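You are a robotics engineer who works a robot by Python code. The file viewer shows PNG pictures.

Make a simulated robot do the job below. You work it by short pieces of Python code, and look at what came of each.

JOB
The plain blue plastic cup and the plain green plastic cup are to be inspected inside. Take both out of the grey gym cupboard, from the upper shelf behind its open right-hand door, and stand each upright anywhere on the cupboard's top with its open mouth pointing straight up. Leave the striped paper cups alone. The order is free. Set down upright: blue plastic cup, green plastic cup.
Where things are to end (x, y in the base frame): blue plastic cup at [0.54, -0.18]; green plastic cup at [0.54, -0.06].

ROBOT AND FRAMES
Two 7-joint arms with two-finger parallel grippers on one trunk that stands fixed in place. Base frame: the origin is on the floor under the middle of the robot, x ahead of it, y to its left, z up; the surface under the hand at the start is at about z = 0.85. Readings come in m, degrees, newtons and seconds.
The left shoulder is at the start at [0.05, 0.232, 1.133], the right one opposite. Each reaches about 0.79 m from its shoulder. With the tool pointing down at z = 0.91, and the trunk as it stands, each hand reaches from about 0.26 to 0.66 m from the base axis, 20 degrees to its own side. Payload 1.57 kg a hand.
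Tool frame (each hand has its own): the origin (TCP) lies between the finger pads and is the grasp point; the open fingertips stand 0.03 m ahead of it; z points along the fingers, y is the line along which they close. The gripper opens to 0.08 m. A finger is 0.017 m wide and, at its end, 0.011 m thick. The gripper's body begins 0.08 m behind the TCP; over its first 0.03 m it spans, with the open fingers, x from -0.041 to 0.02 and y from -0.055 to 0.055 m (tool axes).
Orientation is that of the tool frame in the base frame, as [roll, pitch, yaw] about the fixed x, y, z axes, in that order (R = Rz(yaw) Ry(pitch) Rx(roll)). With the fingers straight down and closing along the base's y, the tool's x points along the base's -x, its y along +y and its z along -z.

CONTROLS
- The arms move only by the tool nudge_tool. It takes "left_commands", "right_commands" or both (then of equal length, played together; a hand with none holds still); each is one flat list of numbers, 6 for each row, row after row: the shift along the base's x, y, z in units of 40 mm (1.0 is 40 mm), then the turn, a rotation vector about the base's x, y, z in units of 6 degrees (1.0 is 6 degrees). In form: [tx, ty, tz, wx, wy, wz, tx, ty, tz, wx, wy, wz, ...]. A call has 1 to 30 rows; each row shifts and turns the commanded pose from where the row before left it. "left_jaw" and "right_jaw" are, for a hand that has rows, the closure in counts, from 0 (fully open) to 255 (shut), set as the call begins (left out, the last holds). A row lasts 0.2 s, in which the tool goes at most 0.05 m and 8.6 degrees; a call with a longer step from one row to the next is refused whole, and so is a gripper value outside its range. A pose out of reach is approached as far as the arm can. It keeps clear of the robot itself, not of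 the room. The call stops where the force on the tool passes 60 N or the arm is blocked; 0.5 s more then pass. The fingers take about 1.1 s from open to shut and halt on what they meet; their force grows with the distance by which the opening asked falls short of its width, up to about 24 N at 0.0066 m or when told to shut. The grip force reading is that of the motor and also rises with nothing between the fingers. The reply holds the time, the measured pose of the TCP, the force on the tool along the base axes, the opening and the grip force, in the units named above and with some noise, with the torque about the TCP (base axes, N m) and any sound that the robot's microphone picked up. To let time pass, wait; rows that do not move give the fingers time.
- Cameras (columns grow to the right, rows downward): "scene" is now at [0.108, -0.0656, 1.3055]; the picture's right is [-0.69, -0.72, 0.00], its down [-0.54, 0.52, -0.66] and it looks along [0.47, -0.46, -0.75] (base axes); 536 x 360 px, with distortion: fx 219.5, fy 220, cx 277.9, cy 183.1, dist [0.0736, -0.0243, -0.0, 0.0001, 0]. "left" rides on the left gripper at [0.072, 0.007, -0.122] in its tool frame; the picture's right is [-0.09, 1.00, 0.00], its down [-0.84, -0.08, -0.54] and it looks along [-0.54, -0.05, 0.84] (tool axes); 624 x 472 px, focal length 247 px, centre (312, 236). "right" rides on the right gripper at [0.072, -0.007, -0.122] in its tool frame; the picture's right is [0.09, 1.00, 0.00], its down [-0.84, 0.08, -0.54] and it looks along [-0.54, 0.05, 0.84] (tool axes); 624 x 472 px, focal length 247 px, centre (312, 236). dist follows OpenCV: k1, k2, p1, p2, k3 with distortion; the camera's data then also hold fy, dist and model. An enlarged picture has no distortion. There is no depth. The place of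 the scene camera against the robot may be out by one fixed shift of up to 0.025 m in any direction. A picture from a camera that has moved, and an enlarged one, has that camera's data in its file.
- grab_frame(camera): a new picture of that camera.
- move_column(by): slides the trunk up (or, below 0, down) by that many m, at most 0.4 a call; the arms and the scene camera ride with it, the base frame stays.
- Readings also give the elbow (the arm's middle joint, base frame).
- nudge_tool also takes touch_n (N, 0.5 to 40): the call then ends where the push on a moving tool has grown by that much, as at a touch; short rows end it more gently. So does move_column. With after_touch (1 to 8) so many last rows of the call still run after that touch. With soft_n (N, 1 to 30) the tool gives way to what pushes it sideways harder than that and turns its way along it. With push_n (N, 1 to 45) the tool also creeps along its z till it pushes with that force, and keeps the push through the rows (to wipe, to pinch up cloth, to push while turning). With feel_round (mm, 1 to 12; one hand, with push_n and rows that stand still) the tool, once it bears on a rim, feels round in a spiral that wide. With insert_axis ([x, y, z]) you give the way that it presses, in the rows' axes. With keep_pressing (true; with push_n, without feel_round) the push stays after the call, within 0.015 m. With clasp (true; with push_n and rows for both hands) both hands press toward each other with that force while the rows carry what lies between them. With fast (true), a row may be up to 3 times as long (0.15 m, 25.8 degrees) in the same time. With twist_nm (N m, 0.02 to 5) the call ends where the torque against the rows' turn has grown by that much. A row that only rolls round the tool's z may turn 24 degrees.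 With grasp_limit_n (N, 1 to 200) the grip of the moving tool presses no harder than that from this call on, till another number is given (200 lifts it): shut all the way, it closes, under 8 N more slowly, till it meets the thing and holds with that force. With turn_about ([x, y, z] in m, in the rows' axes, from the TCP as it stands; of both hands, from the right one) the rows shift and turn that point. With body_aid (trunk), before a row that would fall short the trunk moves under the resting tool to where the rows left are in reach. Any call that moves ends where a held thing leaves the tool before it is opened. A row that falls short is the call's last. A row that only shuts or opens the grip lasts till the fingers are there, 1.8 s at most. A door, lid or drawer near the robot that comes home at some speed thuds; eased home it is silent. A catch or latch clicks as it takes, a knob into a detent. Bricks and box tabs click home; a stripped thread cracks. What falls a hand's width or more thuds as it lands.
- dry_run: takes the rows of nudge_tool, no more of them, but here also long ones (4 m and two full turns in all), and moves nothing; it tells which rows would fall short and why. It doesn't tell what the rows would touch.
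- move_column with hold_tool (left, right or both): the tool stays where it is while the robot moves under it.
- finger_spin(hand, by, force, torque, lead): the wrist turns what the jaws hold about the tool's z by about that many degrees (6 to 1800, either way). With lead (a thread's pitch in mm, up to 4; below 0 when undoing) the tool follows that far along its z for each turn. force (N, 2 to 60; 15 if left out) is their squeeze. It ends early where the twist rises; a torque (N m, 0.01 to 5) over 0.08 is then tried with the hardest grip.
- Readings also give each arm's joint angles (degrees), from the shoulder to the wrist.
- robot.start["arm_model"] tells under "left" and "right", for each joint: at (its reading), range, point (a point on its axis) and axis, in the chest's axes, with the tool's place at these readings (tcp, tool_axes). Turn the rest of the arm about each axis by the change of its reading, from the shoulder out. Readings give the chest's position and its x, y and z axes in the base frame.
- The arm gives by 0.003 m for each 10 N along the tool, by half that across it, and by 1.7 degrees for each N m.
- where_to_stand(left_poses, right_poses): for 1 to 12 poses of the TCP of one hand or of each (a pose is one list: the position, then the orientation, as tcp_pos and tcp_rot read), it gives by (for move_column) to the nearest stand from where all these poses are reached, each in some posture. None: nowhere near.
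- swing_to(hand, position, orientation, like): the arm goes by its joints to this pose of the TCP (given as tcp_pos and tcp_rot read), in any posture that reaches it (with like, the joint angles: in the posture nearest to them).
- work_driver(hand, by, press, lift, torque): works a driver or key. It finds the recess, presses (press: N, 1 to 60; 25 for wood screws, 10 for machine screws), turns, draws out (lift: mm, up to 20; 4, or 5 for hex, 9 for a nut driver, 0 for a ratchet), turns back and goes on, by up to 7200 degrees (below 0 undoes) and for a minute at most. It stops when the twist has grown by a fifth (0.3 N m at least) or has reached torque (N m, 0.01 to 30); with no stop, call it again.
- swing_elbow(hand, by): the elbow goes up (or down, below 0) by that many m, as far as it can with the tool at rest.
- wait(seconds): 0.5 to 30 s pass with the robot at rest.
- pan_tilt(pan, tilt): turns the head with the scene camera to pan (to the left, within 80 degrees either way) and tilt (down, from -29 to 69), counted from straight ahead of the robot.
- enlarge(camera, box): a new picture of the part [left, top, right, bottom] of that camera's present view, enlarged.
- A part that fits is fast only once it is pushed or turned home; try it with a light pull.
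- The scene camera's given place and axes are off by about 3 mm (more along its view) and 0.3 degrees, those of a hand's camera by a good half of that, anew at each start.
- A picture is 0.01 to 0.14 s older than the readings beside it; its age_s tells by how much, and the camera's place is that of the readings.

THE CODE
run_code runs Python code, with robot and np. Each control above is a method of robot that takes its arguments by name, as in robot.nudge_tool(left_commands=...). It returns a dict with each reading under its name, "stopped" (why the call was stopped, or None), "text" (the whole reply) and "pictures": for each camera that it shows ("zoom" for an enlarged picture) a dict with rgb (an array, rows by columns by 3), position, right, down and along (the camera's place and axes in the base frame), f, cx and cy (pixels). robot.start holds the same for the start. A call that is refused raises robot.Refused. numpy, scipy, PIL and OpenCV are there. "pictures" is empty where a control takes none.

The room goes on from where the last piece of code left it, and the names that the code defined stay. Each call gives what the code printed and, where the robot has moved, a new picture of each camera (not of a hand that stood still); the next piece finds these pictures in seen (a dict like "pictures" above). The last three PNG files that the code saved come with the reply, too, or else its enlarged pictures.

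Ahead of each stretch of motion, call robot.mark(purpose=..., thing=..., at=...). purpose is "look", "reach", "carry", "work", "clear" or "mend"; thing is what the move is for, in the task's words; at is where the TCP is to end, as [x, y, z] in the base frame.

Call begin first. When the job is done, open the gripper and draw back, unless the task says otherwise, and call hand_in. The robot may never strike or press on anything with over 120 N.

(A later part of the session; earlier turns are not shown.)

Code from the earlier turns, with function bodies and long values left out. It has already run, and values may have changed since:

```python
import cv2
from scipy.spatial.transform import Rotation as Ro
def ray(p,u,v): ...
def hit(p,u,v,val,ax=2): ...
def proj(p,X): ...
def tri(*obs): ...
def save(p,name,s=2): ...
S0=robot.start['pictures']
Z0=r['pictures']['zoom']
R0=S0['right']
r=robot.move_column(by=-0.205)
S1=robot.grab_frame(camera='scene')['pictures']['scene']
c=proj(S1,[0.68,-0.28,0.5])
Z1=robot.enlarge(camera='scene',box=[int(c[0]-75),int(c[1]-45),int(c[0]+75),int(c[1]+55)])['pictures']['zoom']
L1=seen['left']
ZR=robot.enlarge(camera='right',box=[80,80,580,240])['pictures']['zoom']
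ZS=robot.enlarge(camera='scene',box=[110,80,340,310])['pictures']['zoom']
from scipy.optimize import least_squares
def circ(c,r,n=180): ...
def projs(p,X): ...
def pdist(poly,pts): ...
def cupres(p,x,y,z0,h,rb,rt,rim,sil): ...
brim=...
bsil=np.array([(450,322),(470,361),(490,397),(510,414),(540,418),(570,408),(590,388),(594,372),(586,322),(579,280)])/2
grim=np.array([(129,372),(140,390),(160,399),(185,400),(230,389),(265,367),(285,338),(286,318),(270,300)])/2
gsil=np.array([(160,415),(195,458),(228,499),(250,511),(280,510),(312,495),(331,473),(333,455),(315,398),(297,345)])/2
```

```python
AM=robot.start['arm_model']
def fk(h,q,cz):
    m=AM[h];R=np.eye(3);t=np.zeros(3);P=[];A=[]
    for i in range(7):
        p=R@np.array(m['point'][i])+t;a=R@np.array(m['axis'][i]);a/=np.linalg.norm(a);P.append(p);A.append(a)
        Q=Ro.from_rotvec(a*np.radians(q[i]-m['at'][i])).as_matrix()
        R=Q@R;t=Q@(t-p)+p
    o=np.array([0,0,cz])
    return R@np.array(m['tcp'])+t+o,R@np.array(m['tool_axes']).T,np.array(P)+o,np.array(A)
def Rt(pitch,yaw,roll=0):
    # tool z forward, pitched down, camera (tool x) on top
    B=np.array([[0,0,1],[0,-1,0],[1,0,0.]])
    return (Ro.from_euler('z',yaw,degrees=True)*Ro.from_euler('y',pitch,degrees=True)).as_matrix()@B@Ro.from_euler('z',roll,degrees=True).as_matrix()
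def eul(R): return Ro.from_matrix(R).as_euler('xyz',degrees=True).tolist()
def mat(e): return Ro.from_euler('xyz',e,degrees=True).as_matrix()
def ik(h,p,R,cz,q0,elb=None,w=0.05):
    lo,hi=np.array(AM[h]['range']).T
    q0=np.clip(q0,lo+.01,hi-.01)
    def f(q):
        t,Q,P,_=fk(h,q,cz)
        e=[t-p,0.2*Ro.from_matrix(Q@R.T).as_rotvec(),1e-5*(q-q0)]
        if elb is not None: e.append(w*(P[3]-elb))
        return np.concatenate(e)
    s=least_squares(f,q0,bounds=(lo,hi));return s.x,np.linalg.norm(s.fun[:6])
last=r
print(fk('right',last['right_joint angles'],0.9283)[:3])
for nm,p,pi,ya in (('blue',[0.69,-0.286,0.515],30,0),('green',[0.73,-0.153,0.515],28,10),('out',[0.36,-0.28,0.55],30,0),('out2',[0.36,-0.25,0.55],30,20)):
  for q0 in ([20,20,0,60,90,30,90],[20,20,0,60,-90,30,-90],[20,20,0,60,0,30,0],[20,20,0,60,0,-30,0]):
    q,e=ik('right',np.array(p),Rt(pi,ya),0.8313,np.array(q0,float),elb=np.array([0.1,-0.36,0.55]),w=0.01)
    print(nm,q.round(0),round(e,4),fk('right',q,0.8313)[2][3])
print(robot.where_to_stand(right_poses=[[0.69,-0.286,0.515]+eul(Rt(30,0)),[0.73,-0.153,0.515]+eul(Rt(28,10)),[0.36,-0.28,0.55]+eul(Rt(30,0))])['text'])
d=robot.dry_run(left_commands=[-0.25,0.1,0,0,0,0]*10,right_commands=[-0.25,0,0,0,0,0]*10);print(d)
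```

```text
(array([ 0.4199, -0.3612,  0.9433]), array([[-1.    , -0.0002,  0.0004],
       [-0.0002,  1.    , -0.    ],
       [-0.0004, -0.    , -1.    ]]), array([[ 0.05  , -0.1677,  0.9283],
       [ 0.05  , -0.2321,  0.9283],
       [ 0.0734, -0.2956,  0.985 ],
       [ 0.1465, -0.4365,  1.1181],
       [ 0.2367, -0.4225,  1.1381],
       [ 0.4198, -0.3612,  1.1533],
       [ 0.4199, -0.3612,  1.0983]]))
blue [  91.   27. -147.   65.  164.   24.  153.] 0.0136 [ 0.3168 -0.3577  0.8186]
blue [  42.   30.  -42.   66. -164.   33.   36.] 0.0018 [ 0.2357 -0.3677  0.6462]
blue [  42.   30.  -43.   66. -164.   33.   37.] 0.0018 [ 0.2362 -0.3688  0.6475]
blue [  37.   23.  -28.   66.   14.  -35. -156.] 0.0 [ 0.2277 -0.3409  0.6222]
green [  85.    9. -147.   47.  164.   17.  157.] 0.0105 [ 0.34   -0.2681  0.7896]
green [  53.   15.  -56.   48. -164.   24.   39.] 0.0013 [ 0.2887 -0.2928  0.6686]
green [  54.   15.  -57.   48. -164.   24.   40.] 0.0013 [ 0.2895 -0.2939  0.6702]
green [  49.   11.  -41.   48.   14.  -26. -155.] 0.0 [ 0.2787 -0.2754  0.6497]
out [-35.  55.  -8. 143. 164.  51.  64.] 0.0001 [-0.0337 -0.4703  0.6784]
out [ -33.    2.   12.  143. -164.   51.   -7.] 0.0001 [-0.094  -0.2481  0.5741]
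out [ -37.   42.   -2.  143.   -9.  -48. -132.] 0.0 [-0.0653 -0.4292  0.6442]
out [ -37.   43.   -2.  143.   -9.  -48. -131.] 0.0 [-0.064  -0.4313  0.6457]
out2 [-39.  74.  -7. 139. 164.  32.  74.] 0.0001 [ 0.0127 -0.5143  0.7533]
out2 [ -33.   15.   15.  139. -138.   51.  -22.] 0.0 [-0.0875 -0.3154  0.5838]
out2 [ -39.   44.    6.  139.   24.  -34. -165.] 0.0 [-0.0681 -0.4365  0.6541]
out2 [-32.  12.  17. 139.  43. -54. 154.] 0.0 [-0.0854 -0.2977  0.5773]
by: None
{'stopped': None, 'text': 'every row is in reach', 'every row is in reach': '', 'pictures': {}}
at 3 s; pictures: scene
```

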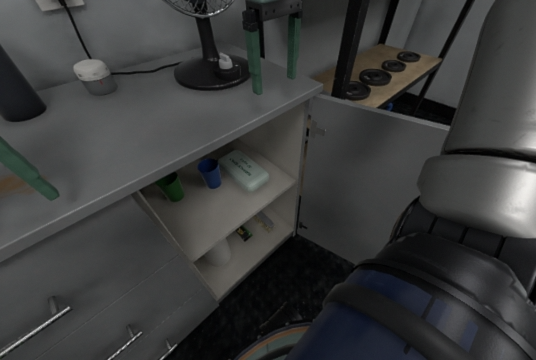

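```python
def swiv(h,p,R,cz,ang):
    S=np.array([0.05,-0.2321,cz]);W=p-0.21*R[:,2];d=np.linalg.norm(W-S);n=(W-S)/d
    a=(0.295**2-0.2857**2+d*d)/(2*d);rr=np.sqrt(max(0.295**2-a*a,1e-6))
    dn=np.array([0,0,-1.])-n*(-n[2]);dn/=np.linalg.norm(dn);out=np.cross(dn,n)
    return S+a*n+rr*(np.cos(np.radians(ang))*dn+np.sin(np.radians(ang))*out),d
CZ=0.8313
for nm,p,pi,ya in (('blue',[0.69,-0.286,0.52],42,5),('green',[0.73,-0.153,0.52],42,15),('edge',[0.45,-0.29,0.55],42,20),('out',[0.365,-0.31,0.60],42,45),('out',[0.365,-0.31,0.70],42,45),('out',[0.365,-0.31,0.80],42,45),('out',[0.365,-0.28,0.93],42,40),('putb',[0.54,-0.18,0.91],42,30),('putg',[0.54,-0.06,0.91],42,20)):
    p=np.array(p);R=Rt(pi,ya,180);print(nm,p)
    for ang in (30,60,90,120):
        E,d=swiv('right',p,R,CZ,ang)
        q,e=ik('right',p,R,CZ,np.array([0,70,0,100,-100,60,-140.]),elb=E,w=0.02)
        print('   ',ang,round(d,3),q.round(0),round(e,4),fk('right',q,CZ)[2][3])
    print('   ',robot.where_to_stand(right_poses=[list(p)+eul(R)])['text'])
```

```text
blue [ 0.69  -0.286  0.52 ]
    30 0.518 [  44.   24.  -28.   62. -150.   48. -172.] 0.0 [ 0.2523 -0.3425  0.6469]
    60 0.518 [  51.   32.  -49.   62. -141.   42. -160.] 0.0 [ 0.2592 -0.3738  0.6787]
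    90 0.518 [  65.   37.  -79.   62. -132.   33. -144.] 0.0 [ 0.2745 -0.3951  0.7305]
    120 0.518 [  81.   36. -111.   62. -125.   23. -126.] 0.0 [ 0.2948 -0.3908  0.7863]
    by: None
green [ 0.73  -0.153  0.52 ]
    30 0.557 [  60.   12.  -51.   41. -139.   38. -172.] 0.0 [ 0.3079 -0.2762  0.6947]
    60 0.557 [  61.   13.  -56.   41. -136.   37. -170.] 0.0 [ 0.3101 -0.2807  0.7006]
    90 0.557 [  69.   16.  -80.   41. -121.   30. -161.] 0.0 [ 0.3202 -0.2926  0.7292]
    120 0.557 [  77.   15. -104.   41. -106.   23. -153.] 0.0 [ 0.3303 -0.2916  0.7606]
    by: None
edge [ 0.45 -0.29  0.55]
    30 0.31 [  -7.   50.   -2.  123. -136.   55. -172.] 0.0001 [ 0.0458 -0.4556  0.6386]
    60 0.31 [  -7.   52.   -4.  123. -136.   53. -170.] 0.0 [ 0.0478 -0.4643  0.649 ]
    90 0.31 [  11.   75.  -34.  123. -142.   37. -143.] 0.0 [ 0.082 -0.514  0.75 ]
    120 0.31 [  81.   80. -112.  123. -154.   29. -120.] 0.0 [ 0.115  -0.5195  0.8136]
    by: 0.0
out [ 0.365 -0.31   0.6  ]
    30 0.293 [  -4.  116.  -35.  127. -164.  -11. -117.] 0.0002 [ 0.0745 -0.5029  0.9463]
    60 0.293 [  -4.  116.  -35.  127. -164.  -11. -117.] 0.0002 [ 0.0745 -0.5028  0.9463]
    90 0.293 [  -4.  116.  -35.  127. -164.  -11. -117.] 0.0002 [ 0.0746 -0.5028  0.9464]
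    120 0.293 [  -4.  116.  -35.  127. -164.  -11. -117.] 0.0001 [ 0.0747 -0.5027  0.9466]
    by: 0.0
out [ 0.365 -0.31   0.7  ]
    30 0.278 [   8.  133.  -35.  131. -164.  -23. -102.] 0.0002 [ 0.0401 -0.4537  1.0261]
    60 0.278 [   8.  133.  -35.  131. -164.  -23. -102.] 0.0002 [ 0.0401 -0.4536  1.0261]
    90 0.278 [   8.  133.  -35.  131. -164.  -23. -102.] 0.0002 [ 0.0401 -0.4536  1.0262]
    120 0.278 [   8.  134.  -35.  131. -164.  -23. -102.] 0.0001 [ 0.0401 -0.4535  1.0263]
    by: 0.0
out [ 0.365 -0.31   0.8  ]
    30 0.299 [  35.   48.   23.  129.  -87.  115. -172.] 0.0307 [ 0.1741 -0.4577  0.687 ]
    60 0.299 [  35.   48.   23.  129.  -87.  115. -172.] 0.0307 [ 0.1741 -0.4577  0.6871]
    90 0.299 [  35.   48.   23.  129.  -87.  115. -172.] 0.0307 [ 0.1741 -0.4578  0.6871]
    120 0.299 [  35.   48.   23.  129.  -87.  115. -172.] 0.0307 [ 0.1741 -0.4578  0.6872]
    by: 0.0
out [ 0.365 -0.28   0.93 ]
    30 0.343 [ -66.   99.  119.  116.  -64.   86. -172.] 0.0027 [ 0.105  -0.52    0.8665]
    60 0.343 [ -66.   99.  119.  116.  -64.   86. -172.] 0.0027 [ 0.1049 -0.52    0.8665]
    90 0.343 [ -66.   99.  119.  116.  -64.   86. -172.] 0.0027 [ 0.1049 -0.52    0.8665]
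    120 0.343 [ -66.   99.  119.  116.  -64.   86. -172.] 0.0027 [ 0.1049 -0.52    0.8665]
    by: 0.0
putb [ 0.54 -0.18  0.91]
    30 0.418 [  79.   26.  -21.   96. -121.  108. -168.] 0.0 [ 0.3159 -0.3556  0.7971]
    60 0.418 [  92.   43.  -48.   96. -102.   88. -161.] 0.0 [ 0.276  -0.4206  0.854 ]
    90 0.418 [ 118.   50.  -85.   96.  -85.   69. -159.] 0.0 [ 0.2284 -0.4465  0.9279]
    120 0.418 [ 148.   45. -127.   96.  -62.   48. -167.] 0.0 [ 0.1784 -0.4278  1.0112]
    by: 0.0
putg [ 0.54 -0.06  0.91]
    30 0.424 [  80.    3.  -26.   94. -146.  114. -155.] 0.0 [ 0.3433 -0.2405  0.7995]
    60 0.424 [  93.   19.  -48.   94. -123.   99. -140.] 0.0 [ 0.332  -0.3152  0.8577]
    90 0.424 [ 112.   29.  -76.   94. -104.   80. -132.] 0.0 [ 0.2968 -0.3563  0.9352]
    120 0.424 [ 135.   28. -106.   94.  -86.   60. -130.] 0.0 [ 0.2446 -0.3549  1.0161]
    by: 0.0
at 3 s; pictures: scene
```

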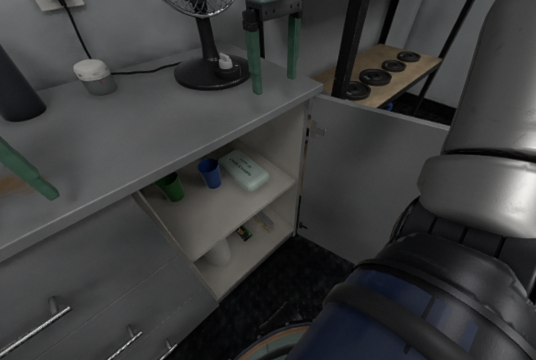

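```python
from scipy.spatial.transform import Slerp
from scipy.ndimage import gaussian_filter1d
def pose(h,r=None):
    r=r or last;return np.array(r[h+'_tcp_pos']),mat(r[h+'_tcp_rot'])
def path(wps,step=0.03,astep=6.,smooth=0.8,n=None):
    # waypoints -> evenly timed poses, corners rounded
    P=np.array([w[0] for w in wps],float);R=Ro.from_matrix(np.array([w[1] for w in wps]))
    L=[max(np.linalg.norm(P[i+1]-P[i])/step,np.degrees((R[i+1]*R[i].inv()).magnitude())/astep,1e-6) for i in range(len(P)-1)]
    T=np.r_[0,np.cumsum(L)];n=n or int(np.ceil(T[-1]));k=10
    t=np.linspace(0,T[-1],n*k+1);t[-1]=T[-1];X=np.array([np.interp(t,T,P[:,j]) for j in range(3)]).T
    if smooth and len(P)>2:
        m=len(X)-1;Xe=np.vstack([2*X[0]-X[m:0:-1],X,2*X[-1]-X[-2::-1]]);X=gaussian_filter1d(Xe,smooth*k,axis=0)[m:m+len(X)]
    return X[::k],Slerp(T,R)(t[::k])
def rows(XR):
    X,R=XR;o=[]
    for i in range(len(X)-1):
        o+=list((X[i+1]-X[i])/0.04)+list(np.degrees((R[i+1]*R[i].inv()).as_rotvec())/6)
    return [round(float(v),4) for v in o]
def dry(wps,h='right',**k):
    XR=path(wps,**k)
    if len(XR[0])>31: XR=path(wps,n=30)
    return robot.dry_run(**{h+'_commands':rows(XR)})['text']
dz=np.array([0,0,0.097])
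for p,pi,ya in (([0.60,-0.286,0.55],42,5),([0.65,-0.286,0.52],42,5),([0.69,-0.286,0.62],42,5),([0.69,-0.286,0.56],42,5),([0.73,-0.153,0.617],42,15),([0.73,-0.153,0.617],25,10),([0.69,-0.286,0.52],25,5)):
    print(p,pi,[robot.where_to_stand(right_poses=[list(p)+eul(Rt(pi,ya,ro))])['text'] for ro in (0,180)])
p0=pose('right')
W=[p0,([0.345,-0.35,0.90],Rt(90,0,180)),([0.345,-0.33,0.72],Rt(80,0,180)),([0.45,-0.29,0.58]+dz,Rt(50,5,180))]
print(dry(W))
print(dry(W+[([0.69,-0.286,0.52]+dz,Rt(42,5,180))]))
print(dry(W+[([0.73,-0.153,0.52]+dz,Rt(42,15,180))]))
```

```text
[0.6, -0.286, 0.55] 42 ['by: 0.0', 'by: 0.0']
[0.65, -0.286, 0.52] 42 ['by: 0.0', 'by: 0.0']
[0.69, -0.286, 0.62] 42 ['by: 0.0', 'by: 0.0']
[0.69, -0.286, 0.56] 42 ['by: 0.0', 'by: 0.0']
[0.73, -0.153, 0.617] 42 ['by: None', 'by: None']
[0.73, -0.153, 0.617] 25 ['by: 0.0', 'by: 0.0']
[0.69, -0.286, 0.52] 25 ['by: None', 'by: None']
every row is in reach
right hand would fall short: row 20, 21, 22, 23 (row 20: joint 1, 2 at its end (1 is at the shoulder); short by 0.012 m and 0.0 degrees; another posture of the arm reaches the last pose; with body_aid the robot looks for a place from which the rows are in reach)
right hand would fall short: row 20, 21, 22, 23, 24, 25 (row 20: joint 1, 2 at its end (1 is at the shoulder); short by 0.031 m and 1.0 degrees; another posture of the arm reaches the last pose; with body_aid the robot looks for a place from which the rows are in reach)
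at 3 s; pictures: scene
```

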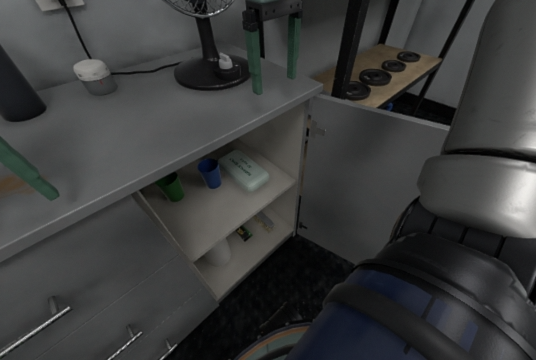

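```python
import itertools
G=[(x,y,z) for x in(-.0085,.0085) for y in(-.053,.053) for z in(.03,-.02,-.07)]
G+=[(x,y,z) for x in(-.043,.022) for y in(-.06,0,.06) for z in(-.08,-.11)]
G+=[(.052*np.cos(a),.056*np.sin(a),z) for a in np.arange(8)*np.pi/4 for z in(-.13,-.17,-.21,-.25)]
G+=[(x,y,z) for x in(.05,.10) for y in(-.035,.03) for z in(-.10,-.15)]
G=np.array(G)
BOX=dict(slab=([.433,-.55,.82],[.9,.9,.85]),left=([.44,-.072,0],[.9,.9,.82]),rwall=([.455,-.54,0],[.9,-.52,.82]),shelf=([.47,-.52,.44],[.9,-.07,.46]),wipes=([.545,-.455,.46],[.745,-.348,.502]),rack=([.40,-1.6,0],[.9,-.6,1.8]),fan=([.57,-.51,.85],[.76,-.26,1.25]))
def dbox(X,b): return np.linalg.norm(np.maximum(0,np.maximum(np.array(b[0])-X,X-np.array(b[1]))),axis=1)
def clear(q,cz):
    t,R,P,_=fk('right',q,cz);X=G@R.T+t;rad=np.zeros(len(X))
    s=np.linspace(0,1,8)[:,None];X=np.vstack([X,P[3]+s*(P[5]-P[3]),P[1]+s*(P[3]-P[1])]);rad=np.r_[rad,np.full(16,0.06)]
    o={k:(dbox(X,b)-rad).min() for k,b in BOX.items()}
    D=(X-[.43,-.527,0])@np.array([[-.969,-.247,0],[-.247,.969,0],[0,0,1]]).T
    o['door']=(dbox(D,([0,-.02,.05],[.48,0,.825]))-rad).min()
    return o
def swingcheck(q0,q1,cz,show=False):
    m={}
    for s in np.linspace(0,1,41):
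        q=np.array(q0)*(1-s)+np.array(q1)*s;c=clear(q,cz)
        for k in c: m[k]=round(min(m.get(k,9),float(c[k])),3)
        if show and round(s*40)%4==0: t,R,P,_=fk('right',q,cz);print('   ',round(s,2),t,R[:,2],P[3],round(c['slab'],3),round(c['left'],3))
    return m
q0=last['right_joint angles']
for p,pi,ya in (([0.40,-0.29,0.66],40,12),([0.38,-0.30,0.66],40,20),([0.44,-0.29,0.66],40,10)):
  for ro in (180,0):
    for ang in (45,65):
        p=np.array(p);R=Rt(pi,ya,ro);E,d=swiv('right',p,R,0.9283,ang)
        q,e=ik('right',p,R,0.9283,np.array([-15,50,0,125,-135,55,-160. if ro else 20.]),elb=E,w=0.02)
        print(p,pi,ya,ro,ang,q.round(0),round(e,4),swingcheck(q0,q,0.9283))
```

```text
[ 0.4  -0.29  0.66] 40 12 180 45 [ -20.   36.   10.  137. -147.   63. -171.] 0.0 {'slab': 0.008, 'left': 0.162, 'rwall': 0.036, 'shelf': 0.159, 'wipes': 0.166, 'rack': 0.084, 'fan': 0.09, 'door': 0.015}
[ 0.4  -0.29  0.66] 40 12 180 65 [ -23.   54.    4.  137. -150.   53. -152.] 0.0 {'slab': 0.0, 'left': 0.162, 'rwall': 0.031, 'shelf': 0.164, 'wipes': 0.168, 'rack': 0.079, 'fan': 0.09, 'door': 0.009}
[ 0.4  -0.29  0.66] 40 12 0 45 [ -20.   36.   10.  137. -147.   63.    9.] 0.0 {'slab': 0.0, 'left': 0.162, 'rwall': 0.041, 'shelf': 0.165, 'wipes': 0.166, 'rack': 0.081, 'fan': 0.09, 'door': 0.027}
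[ 0.4  -0.29  0.66] 40 12 0 65 [ -23.   54.    4.  137. -150.   53.   28.] 0.0 {'slab': 0.0, 'left': 0.162, 'rwall': 0.034, 'shelf': 0.162, 'wipes': 0.168, 'rack': 0.086, 'fan': 0.09, 'door': 0.035}
[ 0.38 -0.3   0.66] 40 20 180 45 [ -33.   51.   17.  136. -134.   48. -172.] 0.0001 {'slab': 0.0, 'left': 0.176, 'rwall': 0.036, 'shelf': 0.168, 'wipes': 0.174, 'rack': 0.104, 'fan': 0.09, 'door': 0.038}
[ 0.38 -0.3   0.66] 40 20 180 65 [ -34.   51.   17.  136. -134.   48. -172.] 0.0 {'slab': 0.0, 'left': 0.176, 'rwall': 0.036, 'shelf': 0.168, 'wipes': 0.174, 'rack': 0.104, 'fan': 0.09, 'door': 0.038}
[ 0.38 -0.3   0.66] 40 20 0 45 [ -25.   33.   20.  136. -132.   63.   -8.] 0.0 {'slab': 0.0, 'left': 0.176, 'rwall': 0.057, 'shelf': 0.177, 'wipes': 0.177, 'rack': 0.087, 'fan': 0.09, 'door': 0.034}
[ 0.38 -0.3   0.66] 40 20 0 65 [ -33.   50.   17.  136. -134.   49.    7.] 0.0 {'slab': 0.0, 'left': 0.176, 'rwall': 0.056, 'shelf': 0.177, 'wipes': 0.174, 'rack': 0.097, 'fan': 0.09, 'door': 0.042}
[ 0.44 -0.29  0.66] 40 10 180 45 [ -10.   39.    2.  130. -150.   64. -165.] 0.0 {'slab': 0.007, 'left': 0.161, 'rwall': 0.036, 'shelf': 0.154, 'wipes': 0.147, 'rack': 0.064, 'fan': 0.09, 'door': 0.0}
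[ 0.44 -0.29  0.66] 40 10 180 65 [  -8.   56.   -8.  130. -151.   55. -147.] 0.0 {'slab': 0.0, 'left': 0.161, 'rwall': 0.027, 'shelf': 0.158, 'wipes': 0.15, 'rack': 0.053, 'fan': 0.09, 'door': 0.0}
[ 0.44 -0.29  0.66] 40 10 0 45 [ -10.   39.    2.  130. -150.   64.   15.] 0.0 {'slab': 0.0, 'left': 0.161, 'rwall': 0.02, 'shelf': 0.149, 'wipes': 0.149, 'rack': 0.071, 'fan': 0.09, 'door': 0.015}
[ 0.44 -0.29  0.66] 40 10 0 65 [  -8.   56.   -8.  130. -151.   55.   33.] 0.0 {'slab': 0.0, 'left': 0.161, 'rwall': 0.017, 'shelf': 0.151, 'wipes': 0.152, 'rack': 0.075, 'fan': 0.09, 'door': 0.008}
at 3 s; pictures: none, as the robot has not moved
```

```python
def follow(h,XR,q,cz):
    Q=[np.array(q,float)]
    for p,R in zip(XR[0][1:],XR[1][1:]):
        q,e=ik(h,p,R.as_matrix(),cz,Q[-1]);Q.append(q)
        if e>0.002: print('  short',p,round(e,4))
    return np.array(Q)
def minclear(Q,cz):
    cs=[clear(q,cz) for q in Q];return {k:round(float(min(c[k] for c in cs)),3) for k in cs[0]}
for pm,pim in (([0.325,-0.29,0.85],90),([0.325,-0.29,0.74],90),([0.34,-0.29,0.66],85)):
    XR=path([p0,([0.325,-0.32,0.91],Rt(90,0,180)),(pm,Rt(pim,5,180))])
    Q=follow('right',XR,q0,0.9283);print(pm,Q[-1].round(0),minclear(Q,0.9283))
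    for p,pi,ya in (([0.42,-0.29,0.66],40,12),([0.48,-0.29,0.67],40,8)):
      for ro in (180,0):
        for ang in (55,):
            p=np.array(p);R=Rt(pi,ya,ro);E,d=swiv('right',p,R,0.9283,ang)
            q,e=ik('right',p,R,0.9283,np.array([-15,50,0,125,-135,55,-160. if ro else 20.]),elb=E,w=0.02)
            print('  ',p,pi,ya,ro,ang,q.round(0),round(e,4),swingcheck(Q[-1],q,0.9283))
```

```text
[0.325, -0.29, 0.85] [ -13.  124.   28.  123.  -56.   81. -142.] {'slab': 0.062, 'left': 0.198, 'rwall': 0.144, 'shelf': 0.383, 'wipes': 0.379, 'rack': 0.165, 'fan': 0.09, 'door': 0.143}
   [ 0.42 -0.29  0.66] 40 12 180 55 [ -16.   46.    3.  133. -148.   58. -160.] 0.0 {'slab': 0.028, 'left': 0.16, 'rwall': 0.123, 'shelf': 0.176, 'wipes': 0.164, 'rack': 0.184, 'fan': 0.167, 'door': 0.047}
   [ 0.42 -0.29  0.66] 40 12 0 55 [ -16.   46.    3.  133. -148.   58.   20.] 0.0 {'slab': 0.011, 'left': 0.16, 'rwall': 0.124, 'shelf': 0.176, 'wipes': 0.164, 'rack': 0.184, 'fan': 0.148, 'door': 0.047}
   [ 0.48 -0.29  0.67] 40 8 180 55 [   3.   49.  -11.  124. -150.   62. -152.] 0.0 {'slab': 0.012, 'left': 0.162, 'rwall': 0.088, 'shelf': 0.184, 'wipes': 0.148, 'rack': 0.158, 'fan': 0.15, 'door': 0.043}
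   [ 0.48 -0.29  0.67] 40 8 0 55 [   3.   49.  -11.  124. -150.   62.   28.] 0.0 {'slab': 0.0, 'left': 0.162, 'rwall': 0.088, 'shelf': 0.177, 'wipes': 0.148, 'rack': 0.158, 'fan': 0.104, 'door': 0.043}
[0.325, -0.29, 0.74] [ -27.  123.   21.  130.  -73.   65. -135.] {'slab': 0.06, 'left': 0.173, 'rwall': 0.144, 'shelf': 0.283, 'wipes': 0.293, 'rack': 0.165, 'fan': 0.09, 'door': 0.143}
   [ 0.42 -0.29  0.66] 40 12 180 55 [ -16.   46.    3.  133. -148.   58. -160.] 0.0 {'slab': 0.051, 'left': 0.16, 'rwall': 0.144, 'shelf': 0.175, 'wipes': 0.164, 'rack': 0.199, 'fan': 0.185, 'door': 0.048}
   [ 0.42 -0.29  0.66] 40 12 0 55 [ -16.   46.    3.  133. -148.   58.   20.] 0.0 {'slab': 0.024, 'left': 0.16, 'rwall': 0.142, 'shelf': 0.176, 'wipes': 0.164, 'rack': 0.199, 'fan': 0.162, 'door': 0.048}
   [ 0.48 -0.29  0.67] 40 8 180 55 [   3.   49.  -11.  124. -150.   62. -152.] 0.0 {'slab': 0.032, 'left': 0.162, 'rwall': 0.107, 'shelf': 0.181, 'wipes': 0.148, 'rack': 0.176, 'fan': 0.15, 'door': 0.045}
   [ 0.48 -0.29  0.67] 40 8 0 55 [   3.   49.  -11.  124. -150.   62.   28.] 0.0 {'slab': 0.0, 'left': 0.162, 'rwall': 0.105, 'shelf': 0.169, 'wipes': 0.148, 'rack': 0.173, 'fan': 0.106, 'door': 0.045}
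[0.34, -0.29, 0.66] [ -43.  124.   19.  129.  -92.   50. -125.] {'slab': 0.053, 'left': 0.17, 'rwall': 0.144, 'shelf': 0.206, 'wipes': 0.229, 'rack': 0.165, 'fan': 0.09, 'door': 0.143}
   [ 0.42 -0.29  0.66] 40 12 180 55 [ -16.   46.    3.  133. -148.   58. -160.] 0.0 {'slab': 0.053, 'left': 0.16, 'rwall': 0.143, 'shelf': 0.17, 'wipes': 0.164, 'rack': 0.192, 'fan': 0.188, 'door': 0.05}
   [ 0.42 -0.29  0.66] 40 12 0 55 [ -16.   46.    3.  133. -148.   58.   20.] 0.0 {'slab': 0.027, 'left': 0.16, 'rwall': 0.142, 'shelf': 0.17, 'wipes': 0.164, 'rack': 0.192, 'fan': 0.163, 'door': 0.05}
   [ 0.48 -0.29  0.67] 40 8 180 55 [   3.   49.  -11.  124. -150.   62. -152.] 0.0 {'slab': 0.032, 'left': 0.162, 'rwall': 0.103, 'shelf': 0.171, 'wipes': 0.146, 'rack': 0.171, 'fan': 0.15, 'door': 0.046}
   [ 0.48 -0.29  0.67] 40 8 0 55 [   3.   49.  -11.  124. -150.   62.   28.] 0.0 {'slab': 0.0, 'left': 0.162, 'rwall': 0.104, 'shelf': 0.156, 'wipes': 0.148, 'rack': 0.17, 'fan': 0.106, 'door': 0.046}
at 3 s; pictures: none, as the robot has not moved
```

```python
def brief(r):
    print({k:r[k] for k in r if k.startswith('right') or k in('stopped','clock','left_tcp_pos','left_force','chest position') or 'sound' in k or 'heard' in k})
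    extra=[l for l in r['text'].split('\n') if not l.startswith(('left_','right_','clock','chest','trunk','head'))]
    if extra: print(extra)
XR=path([p0,([0.325,-0.32,0.915],Rt(90,0,180)),([0.325,-0.29,0.74],Rt(90,5,180))],step=0.028)
n=len(XR[0])-1
pl=pose('left');XL=path([pl,([0.335,0.11,pl[0][2]],pl[1])],n=n)
d=robot.dry_run(left_commands=rows(XL),right_commands=rows(XR))['text'];print(d)
assert d.startswith('every')
robot.mark(purpose='reach',thing='blue plastic cup',at=[0.69,-0.286,0.52])
last=robot.nudge_tool(left_commands=rows(XL),right_commands=rows(XR));print(last['text'])
p=np.array([0.43,-0.29,0.67]);R=Rt(40,10,180);E,d=swiv('right',p,R,0.9283,60)
qs,e=ik('right',p,R,0.9283,np.array([-15,50,0,125,-135,55,-160.]),elb=E,w=0.02)
print(qs.round(0),e,swingcheck(last['right_joint angles'],qs,last['chest position'][2],True))
```

```text
every row is in reach
clock: 5.7
left_tcp_pos: [0.336, 0.1097, 0.9114]
left_tcp_rot: [180.0, 0.1, -179.9]
left_force: [0.5, -0.2, 1.1]
left_ft_torque: [-0.02, 0.0, -0.02]
left_width: 0.0801
left_grip_force: 0.0
left_joint angles: [117.3, 34.0, -82.3, 110.2, 119.8, -102.7, 81.3]
left_elbow: [0.2768, 0.3812, 1.0495]
right_tcp_pos: [0.325, -0.2887, 0.7403]
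right_tcp_rot: [179.8, 0.0, -175.0]
right_force: [-0.2, -0.4, 0.5]
right_ft_torque: [0.04, -0.01, 0.03]
right_width: 0.0798
right_grip_force: 0.1
right_joint angles: [-27.1, 123.0, 21.1, 129.9, -72.5, 64.4, -135.3]
right_elbow: [0.1425, -0.4743, 1.071]
left joints allow a turn about the tool's z of: [260.0, -130.0]
right joints allow a turn about the tool's z of: [320.0, -40.0]
trunk travel left (down, up): [-0.097, 0.346]
chest position: [0.0002, 0.0003, 0.9287]
chest axes: [[1.0, 0.0, 0.0], [0.0, 1.0, -0.0001], [0.0, 0.0001, 1.0]]
head pan, tilt: [-44.0, 48.9]
    0.0 [ 0.3252 -0.2892  0.741 ] [ 0.0012  0.0006 -1.    ] [ 0.1424 -0.4751  1.0684] 0.06 0.172
    0.1 [ 0.3379 -0.304   0.7325] [ 0.09    0.028  -0.9955] [ 0.1251 -0.4941  1.042 ] 0.054 0.185
    0.2 [ 0.3494 -0.316   0.7231] [ 0.1768  0.0522 -0.9829] [ 0.1084 -0.509   1.0128] 0.05 0.197
    0.3 [ 0.3601 -0.3249  0.713 ] [ 0.2611  0.0734 -0.9625] [ 0.0927 -0.5194  0.9813] 0.049 0.206
    0.4 [ 0.3701 -0.3303  0.7029] [ 0.3424  0.0915 -0.9351] [ 0.0783 -0.5253  0.9481] 0.051 0.211
    0.5 [ 0.3799 -0.3321  0.6931] [ 0.4206  0.1066 -0.901 ] [ 0.0656 -0.5265  0.9138] 0.053 0.209
    0.6 [ 0.3896 -0.3302  0.6843] [ 0.4953  0.1186 -0.8606] [ 0.0548 -0.523   0.879 ] 0.055 0.205
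    0.7 [ 0.3995 -0.3248  0.677 ] [ 0.5663  0.1276 -0.8143] [ 0.0461 -0.5149  0.8443] 0.059 0.197
    0.8 [ 0.4095 -0.3161  0.6719] [ 0.6334  0.1331 -0.7623] [ 0.0396 -0.5023  0.8104] 0.063 0.187
    0.9 [ 0.4197 -0.3043  0.6695] [ 0.6962  0.1351 -0.705 ] [ 0.0353 -0.4854  0.778 ] 0.065 0.175
    1.0 [ 0.43   -0.29    0.6704] [ 0.7544  0.133  -0.6428] [ 0.0332 -0.4645  0.7475] 0.067 0.161
[ -12.   52.   -2.  133. -150.   59. -152.] 1.6303647178796885e-06 {'slab': 0.049, 'left': 0.161, 'rwall': 0.139, 'shelf': 0.183, 'wipes': 0.168, 'rack': 0.199, 'fan': 0.185, 'door': 0.047}
at 6 s; pictures: scene, right, left
```

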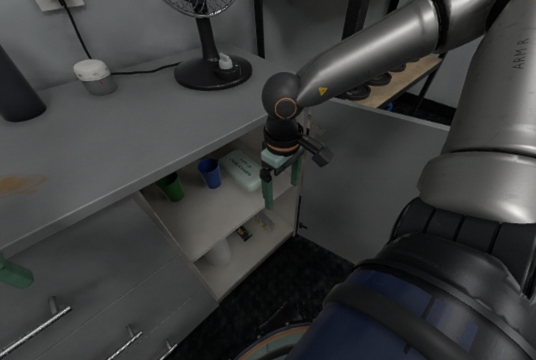

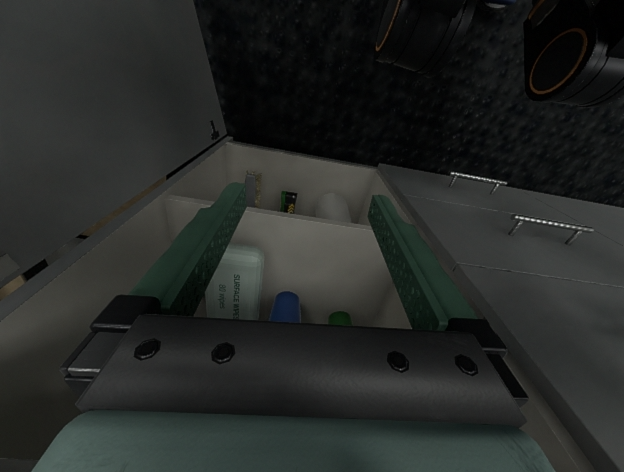

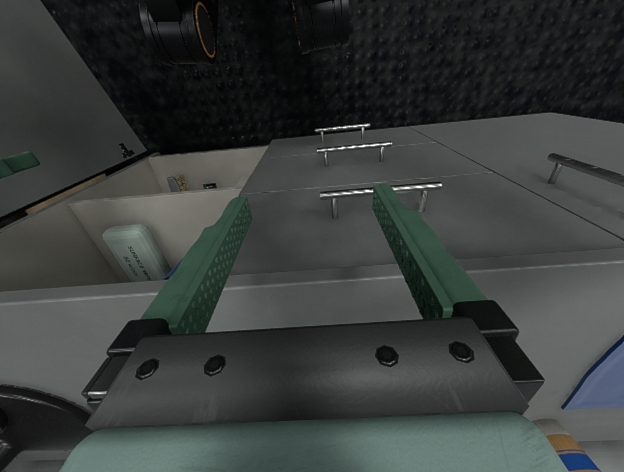

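```python
R2=seen['right'];L2=seen['left']
ZR2=robot.enlarge(camera='right',box=[150,180,410,340])['pictures']['zoom']
CZ=0.8323;PI=40
def sim(q,wps,cz,nm):
    t,R,_,_=fk('right',q,cz);Q=follow('right',path([(t,R)]+wps),q,cz)
    print(nm,Q[-1].round(0),'min q5,q7',Q[:,4].min().round(),Q[:,6].min().round(),'max q4',Q[:,3].max().round(),'dq',np.abs(np.diff(Q,axis=0)).max().round(),fk('right',Q[-1],cz)[2][3],minclear(Q,cz));return Q[-1]
for ang in (50,60):
    p=np.array([0.43,-0.29,0.67]);R=Rt(PI,12,180);E,d=swiv('right',p,R,0.9283,ang)
    q,e=ik('right',p,R,0.9283,np.array([-15,50,0,125,-135,55,-160.]),elb=E,w=0.02);print(q.round())
    q=sim(q,[([0.60,-0.295,0.55],Rt(PI,6,180)),([0.69,-0.286,0.52],Rt(PI,6,180))],CZ,'blue')
    q=sim(q,[([0.68,-0.286,0.55],Rt(PI,6,180)),([0.365,-0.29,0.55],Rt(PI,20,180))],CZ,'out')
    q=sim(q,[([0.54,-0.18,0.94],Rt(PI,25,180)),([0.54,-0.18,0.91],Rt(PI,25,180))],CZ+.39,'put')
    q=sim(q,[([0.46,-0.217,0.95],Rt(PI,25,180)),([0.365,-0.27,0.95],Rt(PI,25,180))],CZ+.39,'back')
    q=sim(q,[([0.64,-0.178,0.55],Rt(PI,15,180)),([0.73,-0.153,0.52],Rt(PI,15,180))],CZ,'green')
    q=sim(q,[([0.72,-0.156,0.55],Rt(PI,15,180)),([0.365,-0.27,0.55],Rt(PI,25,180))],CZ,'out')
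    q=sim(q,[([0.42,-0.12,0.94],Rt(PI,25,180)),([0.54,-0.06,0.94],Rt(PI,25,180)),([0.54,-0.06,0.91],Rt(PI,25,180))],CZ+.39,'put')
```

```text
[ -12.   43.    4.  132. -146.   63. -164.]
blue [  43.   25.  -30.   62. -148.   45. -172.] min q5,q7 -154.0 -172.0 max q4 132.0 dq 11.0 [ 0.2481 -0.3486  0.647 ] {'slab': 0.068, 'left': 0.158, 'rwall': 0.143, 'shelf': 0.034, 'wipes': 0.008, 'rack': 0.212, 'fan': 0.135, 'door': 0.129}
out [ -41.   58.   14.  137. -143.   40. -161.] min q5,q7 -149.0 -172.0 max q4 137.0 dq 12.0 [-0.0349 -0.4842  0.7045] {'slab': 0.069, 'left': 0.158, 'rwall': 0.137, 'shelf': 0.034, 'wipes': 0.011, 'rack': 0.196, 'fan': 0.121, 'door': 0.08}
put [  19.   33.  -28.  104. -147.   54. -172.] min q5,q7 -147.0 -172.0 max q4 137.0 dq 14.0 [ 0.1497 -0.3854  0.9906] {'slab': 0.034, 'left': 0.083, 'rwall': 0.216, 'shelf': 0.424, 'wipes': 0.403, 'rack': 0.243, 'fan': 0.028, 'door': 0.195}
back [ -36.   55.   13.  139. -136.   45. -170.] min q5,q7 -147.0 -172.0 max q4 139.0 dq 13.0 [-0.0309 -0.4759  1.0769] {'slab': 0.034, 'left': 0.083, 'rwall': 0.24, 'shelf': 0.424, 'wipes': 0.403, 'rack': 0.247, 'fan': 0.032, 'door': 0.195}
green [  58.   12.  -48.   42. -142.   37. -172.] min q5,q7 -156.0 -172.0 max q4 139.0 dq 16.0 [ 0.303  -0.2774  0.6872] {'slab': 0.068, 'left': 0.022, 'rwall': 0.2, 'shelf': 0.034, 'wipes': 0.084, 'rack': 0.246, 'fan': 0.131, 'door': 0.103}
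  short [ 0.365 -0.27   0.55 ] 0.0046
out [ 109.   95. -147.  137. -164.   26. -123.] min q5,q7 -164.0 -172.0 max q4 137.0 dq 116.0 [ 0.0418 -0.5264  0.8118] {'slab': 0.069, 'left': 0.022, 'rwall': 0.174, 'shelf': 0.034, 'wipes': 0.081, 'rack': 0.208, 'fan': 0.116, 'door': 0.034}
put [  31.   24.  -49.  101. -163.   58. -151.] min q5,q7 -164.0 -151.0 max q4 138.0 dq 116.0 [ 0.2054 -0.3363  0.994 ] {'slab': 0.034, 'left': 0.064, 'rwall': 0.235, 'shelf': 0.424, 'wipes': 0.439, 'rack': 0.248, 'fan': 0.132, 'door': 0.196}
[ -12.   52.   -0.  132. -147.   58. -155.]
blue [  43.   25.  -30.   62. -148.   45. -172.] min q5,q7 -152.0 -172.0 max q4 132.0 dq 11.0 [ 0.2481 -0.3487  0.6471] {'slab': 0.068, 'left': 0.158, 'rwall': 0.142, 'shelf': 0.034, 'wipes': 0.008, 'rack': 0.205, 'fan': 0.135, 'door': 0.099}
out [ -41.   58.   14.  137. -143.   40. -161.] min q5,q7 -149.0 -172.0 max q4 137.0 dq 12.0 [-0.0348 -0.4844  0.7047] {'slab': 0.069, 'left': 0.158, 'rwall': 0.137, 'shelf': 0.034, 'wipes': 0.011, 'rack': 0.196, 'fan': 0.121, 'door': 0.08}
put [  19.   33.  -28.  104. -147.   54. -172.] min q5,q7 -147.0 -172.0 max q4 137.0 dq 14.0 [ 0.1496 -0.3854  0.9906] {'slab': 0.034, 'left': 0.083, 'rwall': 0.216, 'shelf': 0.424, 'wipes': 0.403, 'rack': 0.243, 'fan': 0.028, 'door': 0.195}
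back [ -36.   55.   13.  139. -136.   45. -170.] min q5,q7 -147.0 -172.0 max q4 139.0 dq 13.0 [-0.031  -0.4758  1.0768] {'slab': 0.034, 'left': 0.083, 'rwall': 0.24, 'shelf': 0.424, 'wipes': 0.403, 'rack': 0.247, 'fan': 0.032, 'door': 0.195}
green [  58.   12.  -48.   42. -142.   37. -172.] min q5,q7 -156.0 -172.0 max q4 139.0 dq 16.0 [ 0.303  -0.2774  0.6872] {'slab': 0.068, 'left': 0.022, 'rwall': 0.2, 'shelf': 0.034, 'wipes': 0.084, 'rack': 0.246, 'fan': 0.131, 'door': 0.103}
  short [ 0.365 -0.27   0.55 ] 0.0046
out [ 109.   95. -147.  137. -164.   26. -123.] min q5,q7 -164.0 -172.0 max q4 137.0 dq 116.0 [ 0.0418 -0.5264  0.8118] {'slab': 0.069, 'left': 0.022, 'rwall': 0.174, 'shelf': 0.034, 'wipes': 0.081, 'rack': 0.208, 'fan': 0.116, 'door': 0.034}
put [  31.   24.  -49.  101. -163.   58. -151.] min q5,q7 -164.0 -151.0 max q4 138.0 dq 116.0 [ 0.2054 -0.3363  0.994 ] {'slab': 0.034, 'left': 0.064, 'rwall': 0.235, 'shelf': 0.424, 'wipes': 0.439, 'rack': 0.248, 'fan': 0.132, 'door': 0.196}
at 6 s; pictures: 043_zoom.png
```

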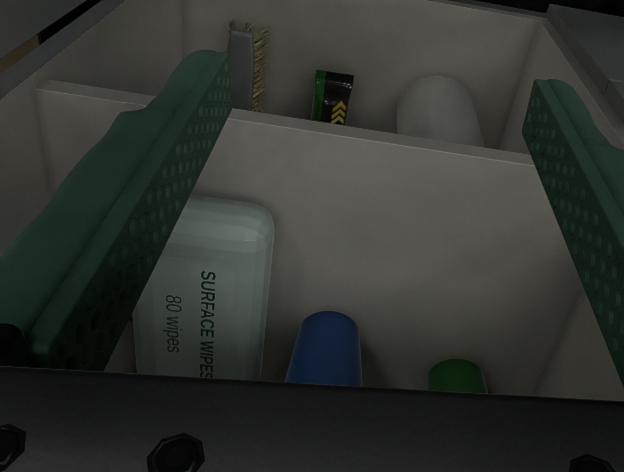

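```python
for ang in (35,50):
  for arm_only in (0,1):
    p=np.array([0.44,-0.30,0.575]);R=Rt(PI,15,0);E,d=swiv('right',p,R,CZ,ang)
    q,e=ik('right',p,R,CZ,np.array([-15,50,0,125,-135,55,10.]),elb=E,w=0.02);print('\n',ang,arm_only,q.round(),swingcheck(last['right_joint angles'],q,CZ))
    q=sim(q,[([0.60,-0.30,0.56],Rt(PI,8)),([0.69,-0.286,0.52],Rt(PI,8))],CZ,'blue')
    if arm_only:
        q=sim(q,[([0.68,-0.286,0.55],Rt(PI,8)),([0.42,-0.29,0.60],Rt(PI,35)),([0.36,-0.29,0.70],Rt(PI,45)),([0.36,-0.27,0.95],Rt(PI,45))],CZ,'out')
        q=sim(q,[([0.54,-0.18,0.95],Rt(PI,25)),([0.54,-0.18,0.91],Rt(PI,25))],CZ,'put')
        q=sim(q,[([0.46,-0.217,0.95],Rt(PI,25)),([0.36,-0.27,0.93],Rt(PI,45)),([0.36,-0.27,0.66],Rt(PI,45)),([0.45,-0.23,0.58],Rt(PI,25))],CZ,'back')
    else:
        q=sim(q,[([0.68,-0.286,0.55],Rt(PI,8)),([0.365,-0.27,0.58],Rt(PI,35))],CZ,'out')
        q=sim(q,[([0.54,-0.18,0.94],Rt(PI,30)),([0.54,-0.18,0.91],Rt(PI,30))],CZ+.36,'put')
        q=sim(q,[([0.46,-0.217,0.95],Rt(PI,30)),([0.365,-0.27,0.94],Rt(PI,35))],CZ+.36,'back')
    q=sim(q,[([0.64,-0.178,0.55],Rt(PI,15)),([0.73,-0.153,0.52],Rt(PI,15))],CZ,'green')
    if arm_only:
        q=sim(q,[([0.72,-0.156,0.55],Rt(PI,15)),([0.42,-0.25,0.60],Rt(PI,35)),([0.36,-0.27,0.70],Rt(PI,45)),([0.36,-0.22,0.95],Rt(PI,45))],CZ,'out')
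        q=sim(q,[([0.54,-0.06,0.95],Rt(PI,35)),([0.54,-0.06,0.91],Rt(PI,35))],CZ,'put')
    else:
        q=sim(q,[([0.72,-0.156,0.55],Rt(PI,15)),([0.365,-0.24,0.58],Rt(PI,40))],CZ,'out')
        q=sim(q,[([0.54,-0.06,0.94],Rt(PI,35)),([0.54,-0.06,0.91],Rt(PI,35))],CZ+.36,'put')
```

```text
35 0 [  -8.   31.   11.  129. -141.   70.   -2.] {'slab': 0.048, 'left': 0.169, 'rwall': 0.124, 'shelf': 0.089, 'wipes': 0.088, 'rack': 0.184, 'fan': 0.185, 'door': 0.03}
blue [  40.   15.  -10.   62. -155.   50.   -9.] min q5,q7 -155.0 -9.0 max q4 129.0 dq 11.0 [ 0.2465 -0.3069  0.6252] {'slab': 0.059, 'left': 0.158, 'rwall': 0.138, 'shelf': 0.034, 'wipes': 0.009, 'rack': 0.21, 'fan': 0.121, 'door': 0.142}
out [ -23.   33.   22.  136. -118.   70.  -23.] min q5,q7 -156.0 -23.0 max q4 136.0 dq 8.0 [-0.0261 -0.3984  0.6006] {'slab': 0.061, 'left': 0.142, 'rwall': 0.135, 'shelf': 0.034, 'wipes': 0.012, 'rack': 0.203, 'fan': 0.12, 'door': 0.137}
put [  16.   20.  -11.  106. -145.   68.  -13.] min q5,q7 -145.0 -23.0 max q4 136.0 dq 7.0 [ 0.1477 -0.3284  0.9309] {'slab': 0.034, 'left': 0.083, 'rwall': 0.238, 'shelf': 0.424, 'wipes': 0.404, 'rack': 0.23, 'fan': 0.032, 'door': 0.198}
back [ -21.   30.   23.  136. -118.   73.  -24.] min q5,q7 -145.0 -24.0 max q4 136.0 dq 7.0 [-0.0233 -0.3863  0.9515] {'slab': 0.034, 'left': 0.083, 'rwall': 0.241, 'shelf': 0.424, 'wipes': 0.404, 'rack': 0.23, 'fan': 0.032, 'door': 0.201}
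green [  51.    1.  -12.   42. -162.   43.  -10.] min q5,q7 -164.0 -24.0 max q4 136.0 dq 16.0 [ 0.2913 -0.2306  0.6622] {'slab': 0.064, 'left': 0.022, 'rwall': 0.187, 'shelf': 0.034, 'wipes': 0.09, 'rack': 0.229, 'fan': 0.125, 'door': 0.145}
out [ -17.   28.   19.  137. -120.   77.  -26.] min q5,q7 -163.0 -26.0 max q4 137.0 dq 11.0 [-0.0083 -0.3742  0.5802] {'slab': 0.058, 'left': 0.022, 'rwall': 0.189, 'shelf': 0.034, 'wipes': 0.105, 'rack': 0.238, 'fan': 0.114, 'door': 0.161}
put [  20.    5.  -19.  102. -158.   70.  -11.] min q5,q7 -158.0 -26.0 max q4 137.0 dq 7.0 [ 0.1688 -0.2488  0.9226] {'slab': 0.034, 'left': 0.064, 'rwall': 0.254, 'shelf': 0.424, 'wipes': 0.439, 'rack': 0.241, 'fan': 0.105, 'door': 0.219}

 35 1 [  -8.   31.   11.  129. -141.   70.   -2.] {'slab': 0.048, 'left': 0.169, 'rwall': 0.124, 'shelf': 0.089, 'wipes': 0.088, 'rack': 0.184, 'fan': 0.185, 'door': 0.03}
blue [  40.   15.  -10.   62. -155.   50.   -9.] min q5,q7 -155.0 -9.0 max q4 129.0 dq 11.0 [ 0.2465 -0.3069  0.6252] {'slab': 0.059, 'left': 0.158, 'rwall': 0.138, 'shelf': 0.034, 'wipes': 0.009, 'rack': 0.21, 'fan': 0.121, 'door': 0.142}
out [ 16. 108.  27. 113. -44.  70.  -9.] min q5,q7 -155.0 -21.0 max q4 134.0 dq 13.0 [ 0.0401 -0.5096  0.9324] {'slab': 0.015, 'left': 0.156, 'rwall': 0.122, 'shelf': 0.034, 'wipes': 0.012, 'rack': 0.18, 'fan': 0.112, 'door': 0.028}
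put [-18. 147.  31. 100. -46.  33.  11.] min q5,q7 -46.0 -9.0 max q4 113.0 dq 6.0 [ 0.1444 -0.385   1.0665] {'slab': 0.034, 'left': 0.083, 'rwall': 0.237, 'shelf': 0.424, 'wipes': 0.403, 'rack': 0.205, 'fan': 0.032, 'door': 0.096}
back [  -1.   32.   -1.  129. -141.   71.   -1.] min q5,q7 -141.0 -17.0 max q4 137.0 dq 11.0 [ 0.0677 -0.3878  0.5821] {'slab': 0.015, 'left': 0.083, 'rwall': 0.183, 'shelf': 0.094, 'wipes': 0.109, 'rack': 0.204, 'fan': 0.032, 'door': 0.029}
green [  52.    3.  -19.   42. -158.   42.   -7.] min q5,q7 -160.0 -7.0 max q4 129.0 dq 16.0 [ 0.2928 -0.2407  0.6647] {'slab': 0.06, 'left': 0.022, 'rwall': 0.204, 'shelf': 0.034, 'wipes': 0.101, 'rack': 0.257, 'fan': 0.123, 'door': 0.164}
out [ 85.  55. -17. 117. -76. 104.  21.] min q5,q7 -160.0 -15.0 max q4 138.0 dq 16.0 [ 0.2244 -0.4702  0.8349] {'slab': 0.015, 'left': 0.022, 'rwall': 0.175, 'shelf': 0.034, 'wipes': 0.104, 'rack': 0.158, 'fan': 0.107, 'door': 0.031}
put [  90.   24.  -46.   94. -113.   90.   26.] min q5,q7 -113.0 21.0 max q4 117.0 dq 5.0 [ 0.3239 -0.3411  0.8478] {'slab': 0.034, 'left': 0.064, 'rwall': 0.145, 'shelf': 0.354, 'wipes': 0.351, 'rack': 0.153, 'fan': 0.113, 'door': 0.046}

 50 0 [ -11.   44.    6.  129. -140.   61.    9.] {'slab': 0.048, 'left': 0.169, 'rwall': 0.126, 'shelf': 0.089, 'wipes': 0.088, 'rack': 0.187, 'fan': 0.185, 'door': 0.03}
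blue [  41.   20.  -19.   62. -150.   48.   -3.] min q5,q7 -151.0 -3.0 max q4 129.0 dq 11.0 [ 0.2464 -0.3278  0.6338] {'slab': 0.059, 'left': 0.158, 'rwall': 0.137, 'shelf': 0.034, 'wipes': 0.009, 'rack': 0.204, 'fan': 0.121, 'door': 0.126}
out [ -29.   45.   21.  136. -116.   58.  -16.] min q5,q7 -151.0 -16.0 max q4 136.0 dq 8.0 [-0.031  -0.4457  0.6454] {'slab': 0.061, 'left': 0.142, 'rwall': 0.135, 'shelf': 0.034, 'wipes': 0.012, 'rack': 0.199, 'fan': 0.12, 'door': 0.116}
put [  18.   27.  -17.  106. -142.   64.   -6.] min q5,q7 -142.0 -16.0 max q4 136.0 dq 9.0 [ 0.1519 -0.3612  0.9472] {'slab': 0.034, 'left': 0.083, 'rwall': 0.238, 'shelf': 0.424, 'wipes': 0.404, 'rack': 0.23, 'fan': 0.032, 'door': 0.178}
back [ -26.   40.   21.  136. -116.   63.  -19.] min q5,q7 -142.0 -19.0 max q4 136.0 dq 9.0 [-0.0304 -0.4281  0.9868] {'slab': 0.034, 'left': 0.083, 'rwall': 0.241, 'shelf': 0.424, 'wipes': 0.404, 'rack': 0.23, 'fan': 0.032, 'door': 0.18}
green [  52.    3.  -19.   42. -158.   42.   -7.] min q5,q7 -160.0 -19.0 max q4 136.0 dq 16.0 [ 0.2928 -0.2406  0.6646] {'slab': 0.064, 'left': 0.022, 'rwall': 0.187, 'shelf': 0.034, 'wipes': 0.09, 'rack': 0.229, 'fan': 0.125, 'door': 0.145}
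out [ -21.   37.   16.  137. -118.   68.  -21.] min q5,q7 -160.0 -21.0 max q4 137.0 dq 11.0 [-0.0138 -0.4131  0.6081] {'slab': 0.058, 'left': 0.022, 'rwall': 0.189, 'shelf': 0.034, 'wipes': 0.105, 'rack': 0.238, 'fan': 0.114, 'door': 0.154}
put [  22.    9.  -24.  102. -156.   68.   -6.] min q5,q7 -156.0 -21.0 max q4 137.0 dq 7.0 [ 0.1766 -0.2727  0.9288] {'slab': 0.034, 'left': 0.064, 'rwall': 0.254, 'shelf': 0.424, 'wipes': 0.439, 'rack': 0.241, 'fan': 0.105, 'door': 0.196}

 50 1 [ -11.   44.    6.  129. -140.   61.    9.] {'slab': 0.048, 'left': 0.169, 'rwall': 0.126, 'shelf': 0.089, 'wipes': 0.088, 'rack': 0.187, 'fan': 0.185, 'door': 0.03}
blue [  41.   20.  -19.   62. -150.   48.   -3.] min q5,q7 -151.0 -3.0 max q4 129.0 dq 11.0 [ 0.2464 -0.3278  0.6338] {'slab': 0.059, 'left': 0.158, 'rwall': 0.137, 'shelf': 0.034, 'wipes': 0.009, 'rack': 0.204, 'fan': 0.121, 'door': 0.126}
out [  4. 103.  42. 113. -49.  75.  -5.] min q5,q7 -151.0 -18.0 max q4 134.0 dq 8.0 [ 0.0586 -0.5155  0.9144] {'slab': 0.015, 'left': 0.156, 'rwall': 0.122, 'shelf': 0.034, 'wipes': 0.012, 'rack': 0.18, 'fan': 0.112, 'door': 0.03}
put [-22. 142.  39. 100. -57.  38.  18.] min q5,q7 -57.0 -5.0 max q4 113.0 dq 6.0 [ 0.155  -0.4042  1.0479] {'slab': 0.034, 'left': 0.083, 'rwall': 0.237, 'shelf': 0.424, 'wipes': 0.403, 'rack': 0.205, 'fan': 0.032, 'door': 0.076}
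back [  -0.   38.   -4.  129. -140.   67.    4.] min q5,q7 -140.0 -16.0 max q4 137.0 dq 11.0 [ 0.0691 -0.4109  0.5982] {'slab': 0.015, 'left': 0.083, 'rwall': 0.183, 'shelf': 0.094, 'wipes': 0.109, 'rack': 0.205, 'fan': 0.032, 'door': 0.03}
green [  52.    4.  -23.   42. -156.   42.   -5.] min q5,q7 -159.0 -5.0 max q4 129.0 dq 16.0 [ 0.2939 -0.2467  0.6667] {'slab': 0.06, 'left': 0.022, 'rwall': 0.204, 'shelf': 0.034, 'wipes': 0.101, 'rack': 0.254, 'fan': 0.123, 'door': 0.142}
out [  9. 114.  34. 117. -43.  62.  -3.] min q5,q7 -157.0 -13.0 max q4 138.0 dq 12.0 [ 0.0453 -0.4965  0.9635] {'slab': 0.015, 'left': 0.022, 'rwall': 0.175, 'shelf': 0.034, 'wipes': 0.104, 'rack': 0.206, 'fan': 0.107, 'door': 0.029}
put [-45. 147.  71.  94. -75.  49.  28.] min q5,q7 -75.0 -3.0 max q4 117.0 dq 13.0 [ 0.2373 -0.3782  1.0076] {'slab': 0.034, 'left': 0.064, 'rwall': 0.26, 'shelf': 0.424, 'wipes': 0.454, 'rack': 0.215, 'fan': 0.113, 'door': 0.126}
at 6 s; pictures: none, as the robot has not moved
```

```python
last=robot.move_column(by=-0.095);brief(last)
CZ=last['chest position'][2]
p=np.array([0.44,-0.31,0.575]);R=Rt(PI,13,0);E,d=swiv('right',p,R,CZ,55)
qs,e=ik('right',p,R,CZ,np.array([-15,50,0,125,-135,55,10.]),elb=E,w=0.02)
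c=swingcheck(last['right_joint angles'],qs,CZ);print(qs.round(),c)
R3=robot.grab_frame(camera='right')['pictures']['right']
assert min(c.values())>0.025 and last['stopped'] is None
last=robot.swing_to(hand='right',position=p.tolist(),orientation=eul(R),like=qs.tolist());brief(last)
```

```text
{'stopped': None, 'clock': 7.5, 'left_tcp_pos': [0.3349, 0.1101, 0.8164], 'left_force': [0.2, 0.1, 0.2], 'right_tcp_pos': [0.3256, -0.2901, 0.6469], 'right_tcp_rot': [179.9, 0.2, -175.0], 'right_force': [0.1, -0.1, -0.2], 'right_ft_torque': [0.02, 0.01, 0.01], 'right_width': 0.0798, 'right_grip_force': 0.0, 'right_joint angles': [-26.7, 123.0, 20.9, 129.9, -72.3, 64.4, -135.4], 'right_elbow': [0.1398, -0.4765, 0.9741], 'chest position': [-0.0009, -0.0001, 0.8334]}
[ -12.   48.    5.  129. -140.   59.   14.] {'slab': 0.048, 'left': 0.172, 'rwall': 0.123, 'shelf': 0.089, 'wipes': 0.089, 'rack': 0.183, 'fan': 0.185, 'door': 0.03}
{'stopped': None, 'clock': 11.0, 'left_tcp_pos': [0.3349, 0.1102, 0.8159], 'left_force': [0.1, 0.7, -1.1], 'right_tcp_pos': [0.4397, -0.3104, 0.5754], 'right_tcp_rot': [-179.8, -50.2, 12.8], 'right_force': [1.0, -0.6, 0.3], 'right_ft_torque': [0.02, 0.0, 0.04], 'right_width': 0.0798, 'right_grip_force': 0.2, 'right_joint angles': [-12.3, 46.7, 6.1, 128.7, -140.3, 59.0, 13.1], 'right_elbow': [0.0275, -0.4466, 0.6332], 'chest position': [-0.0009, -0.0001, 0.8332]}
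at 11 s; pictures: scene, right, left
```

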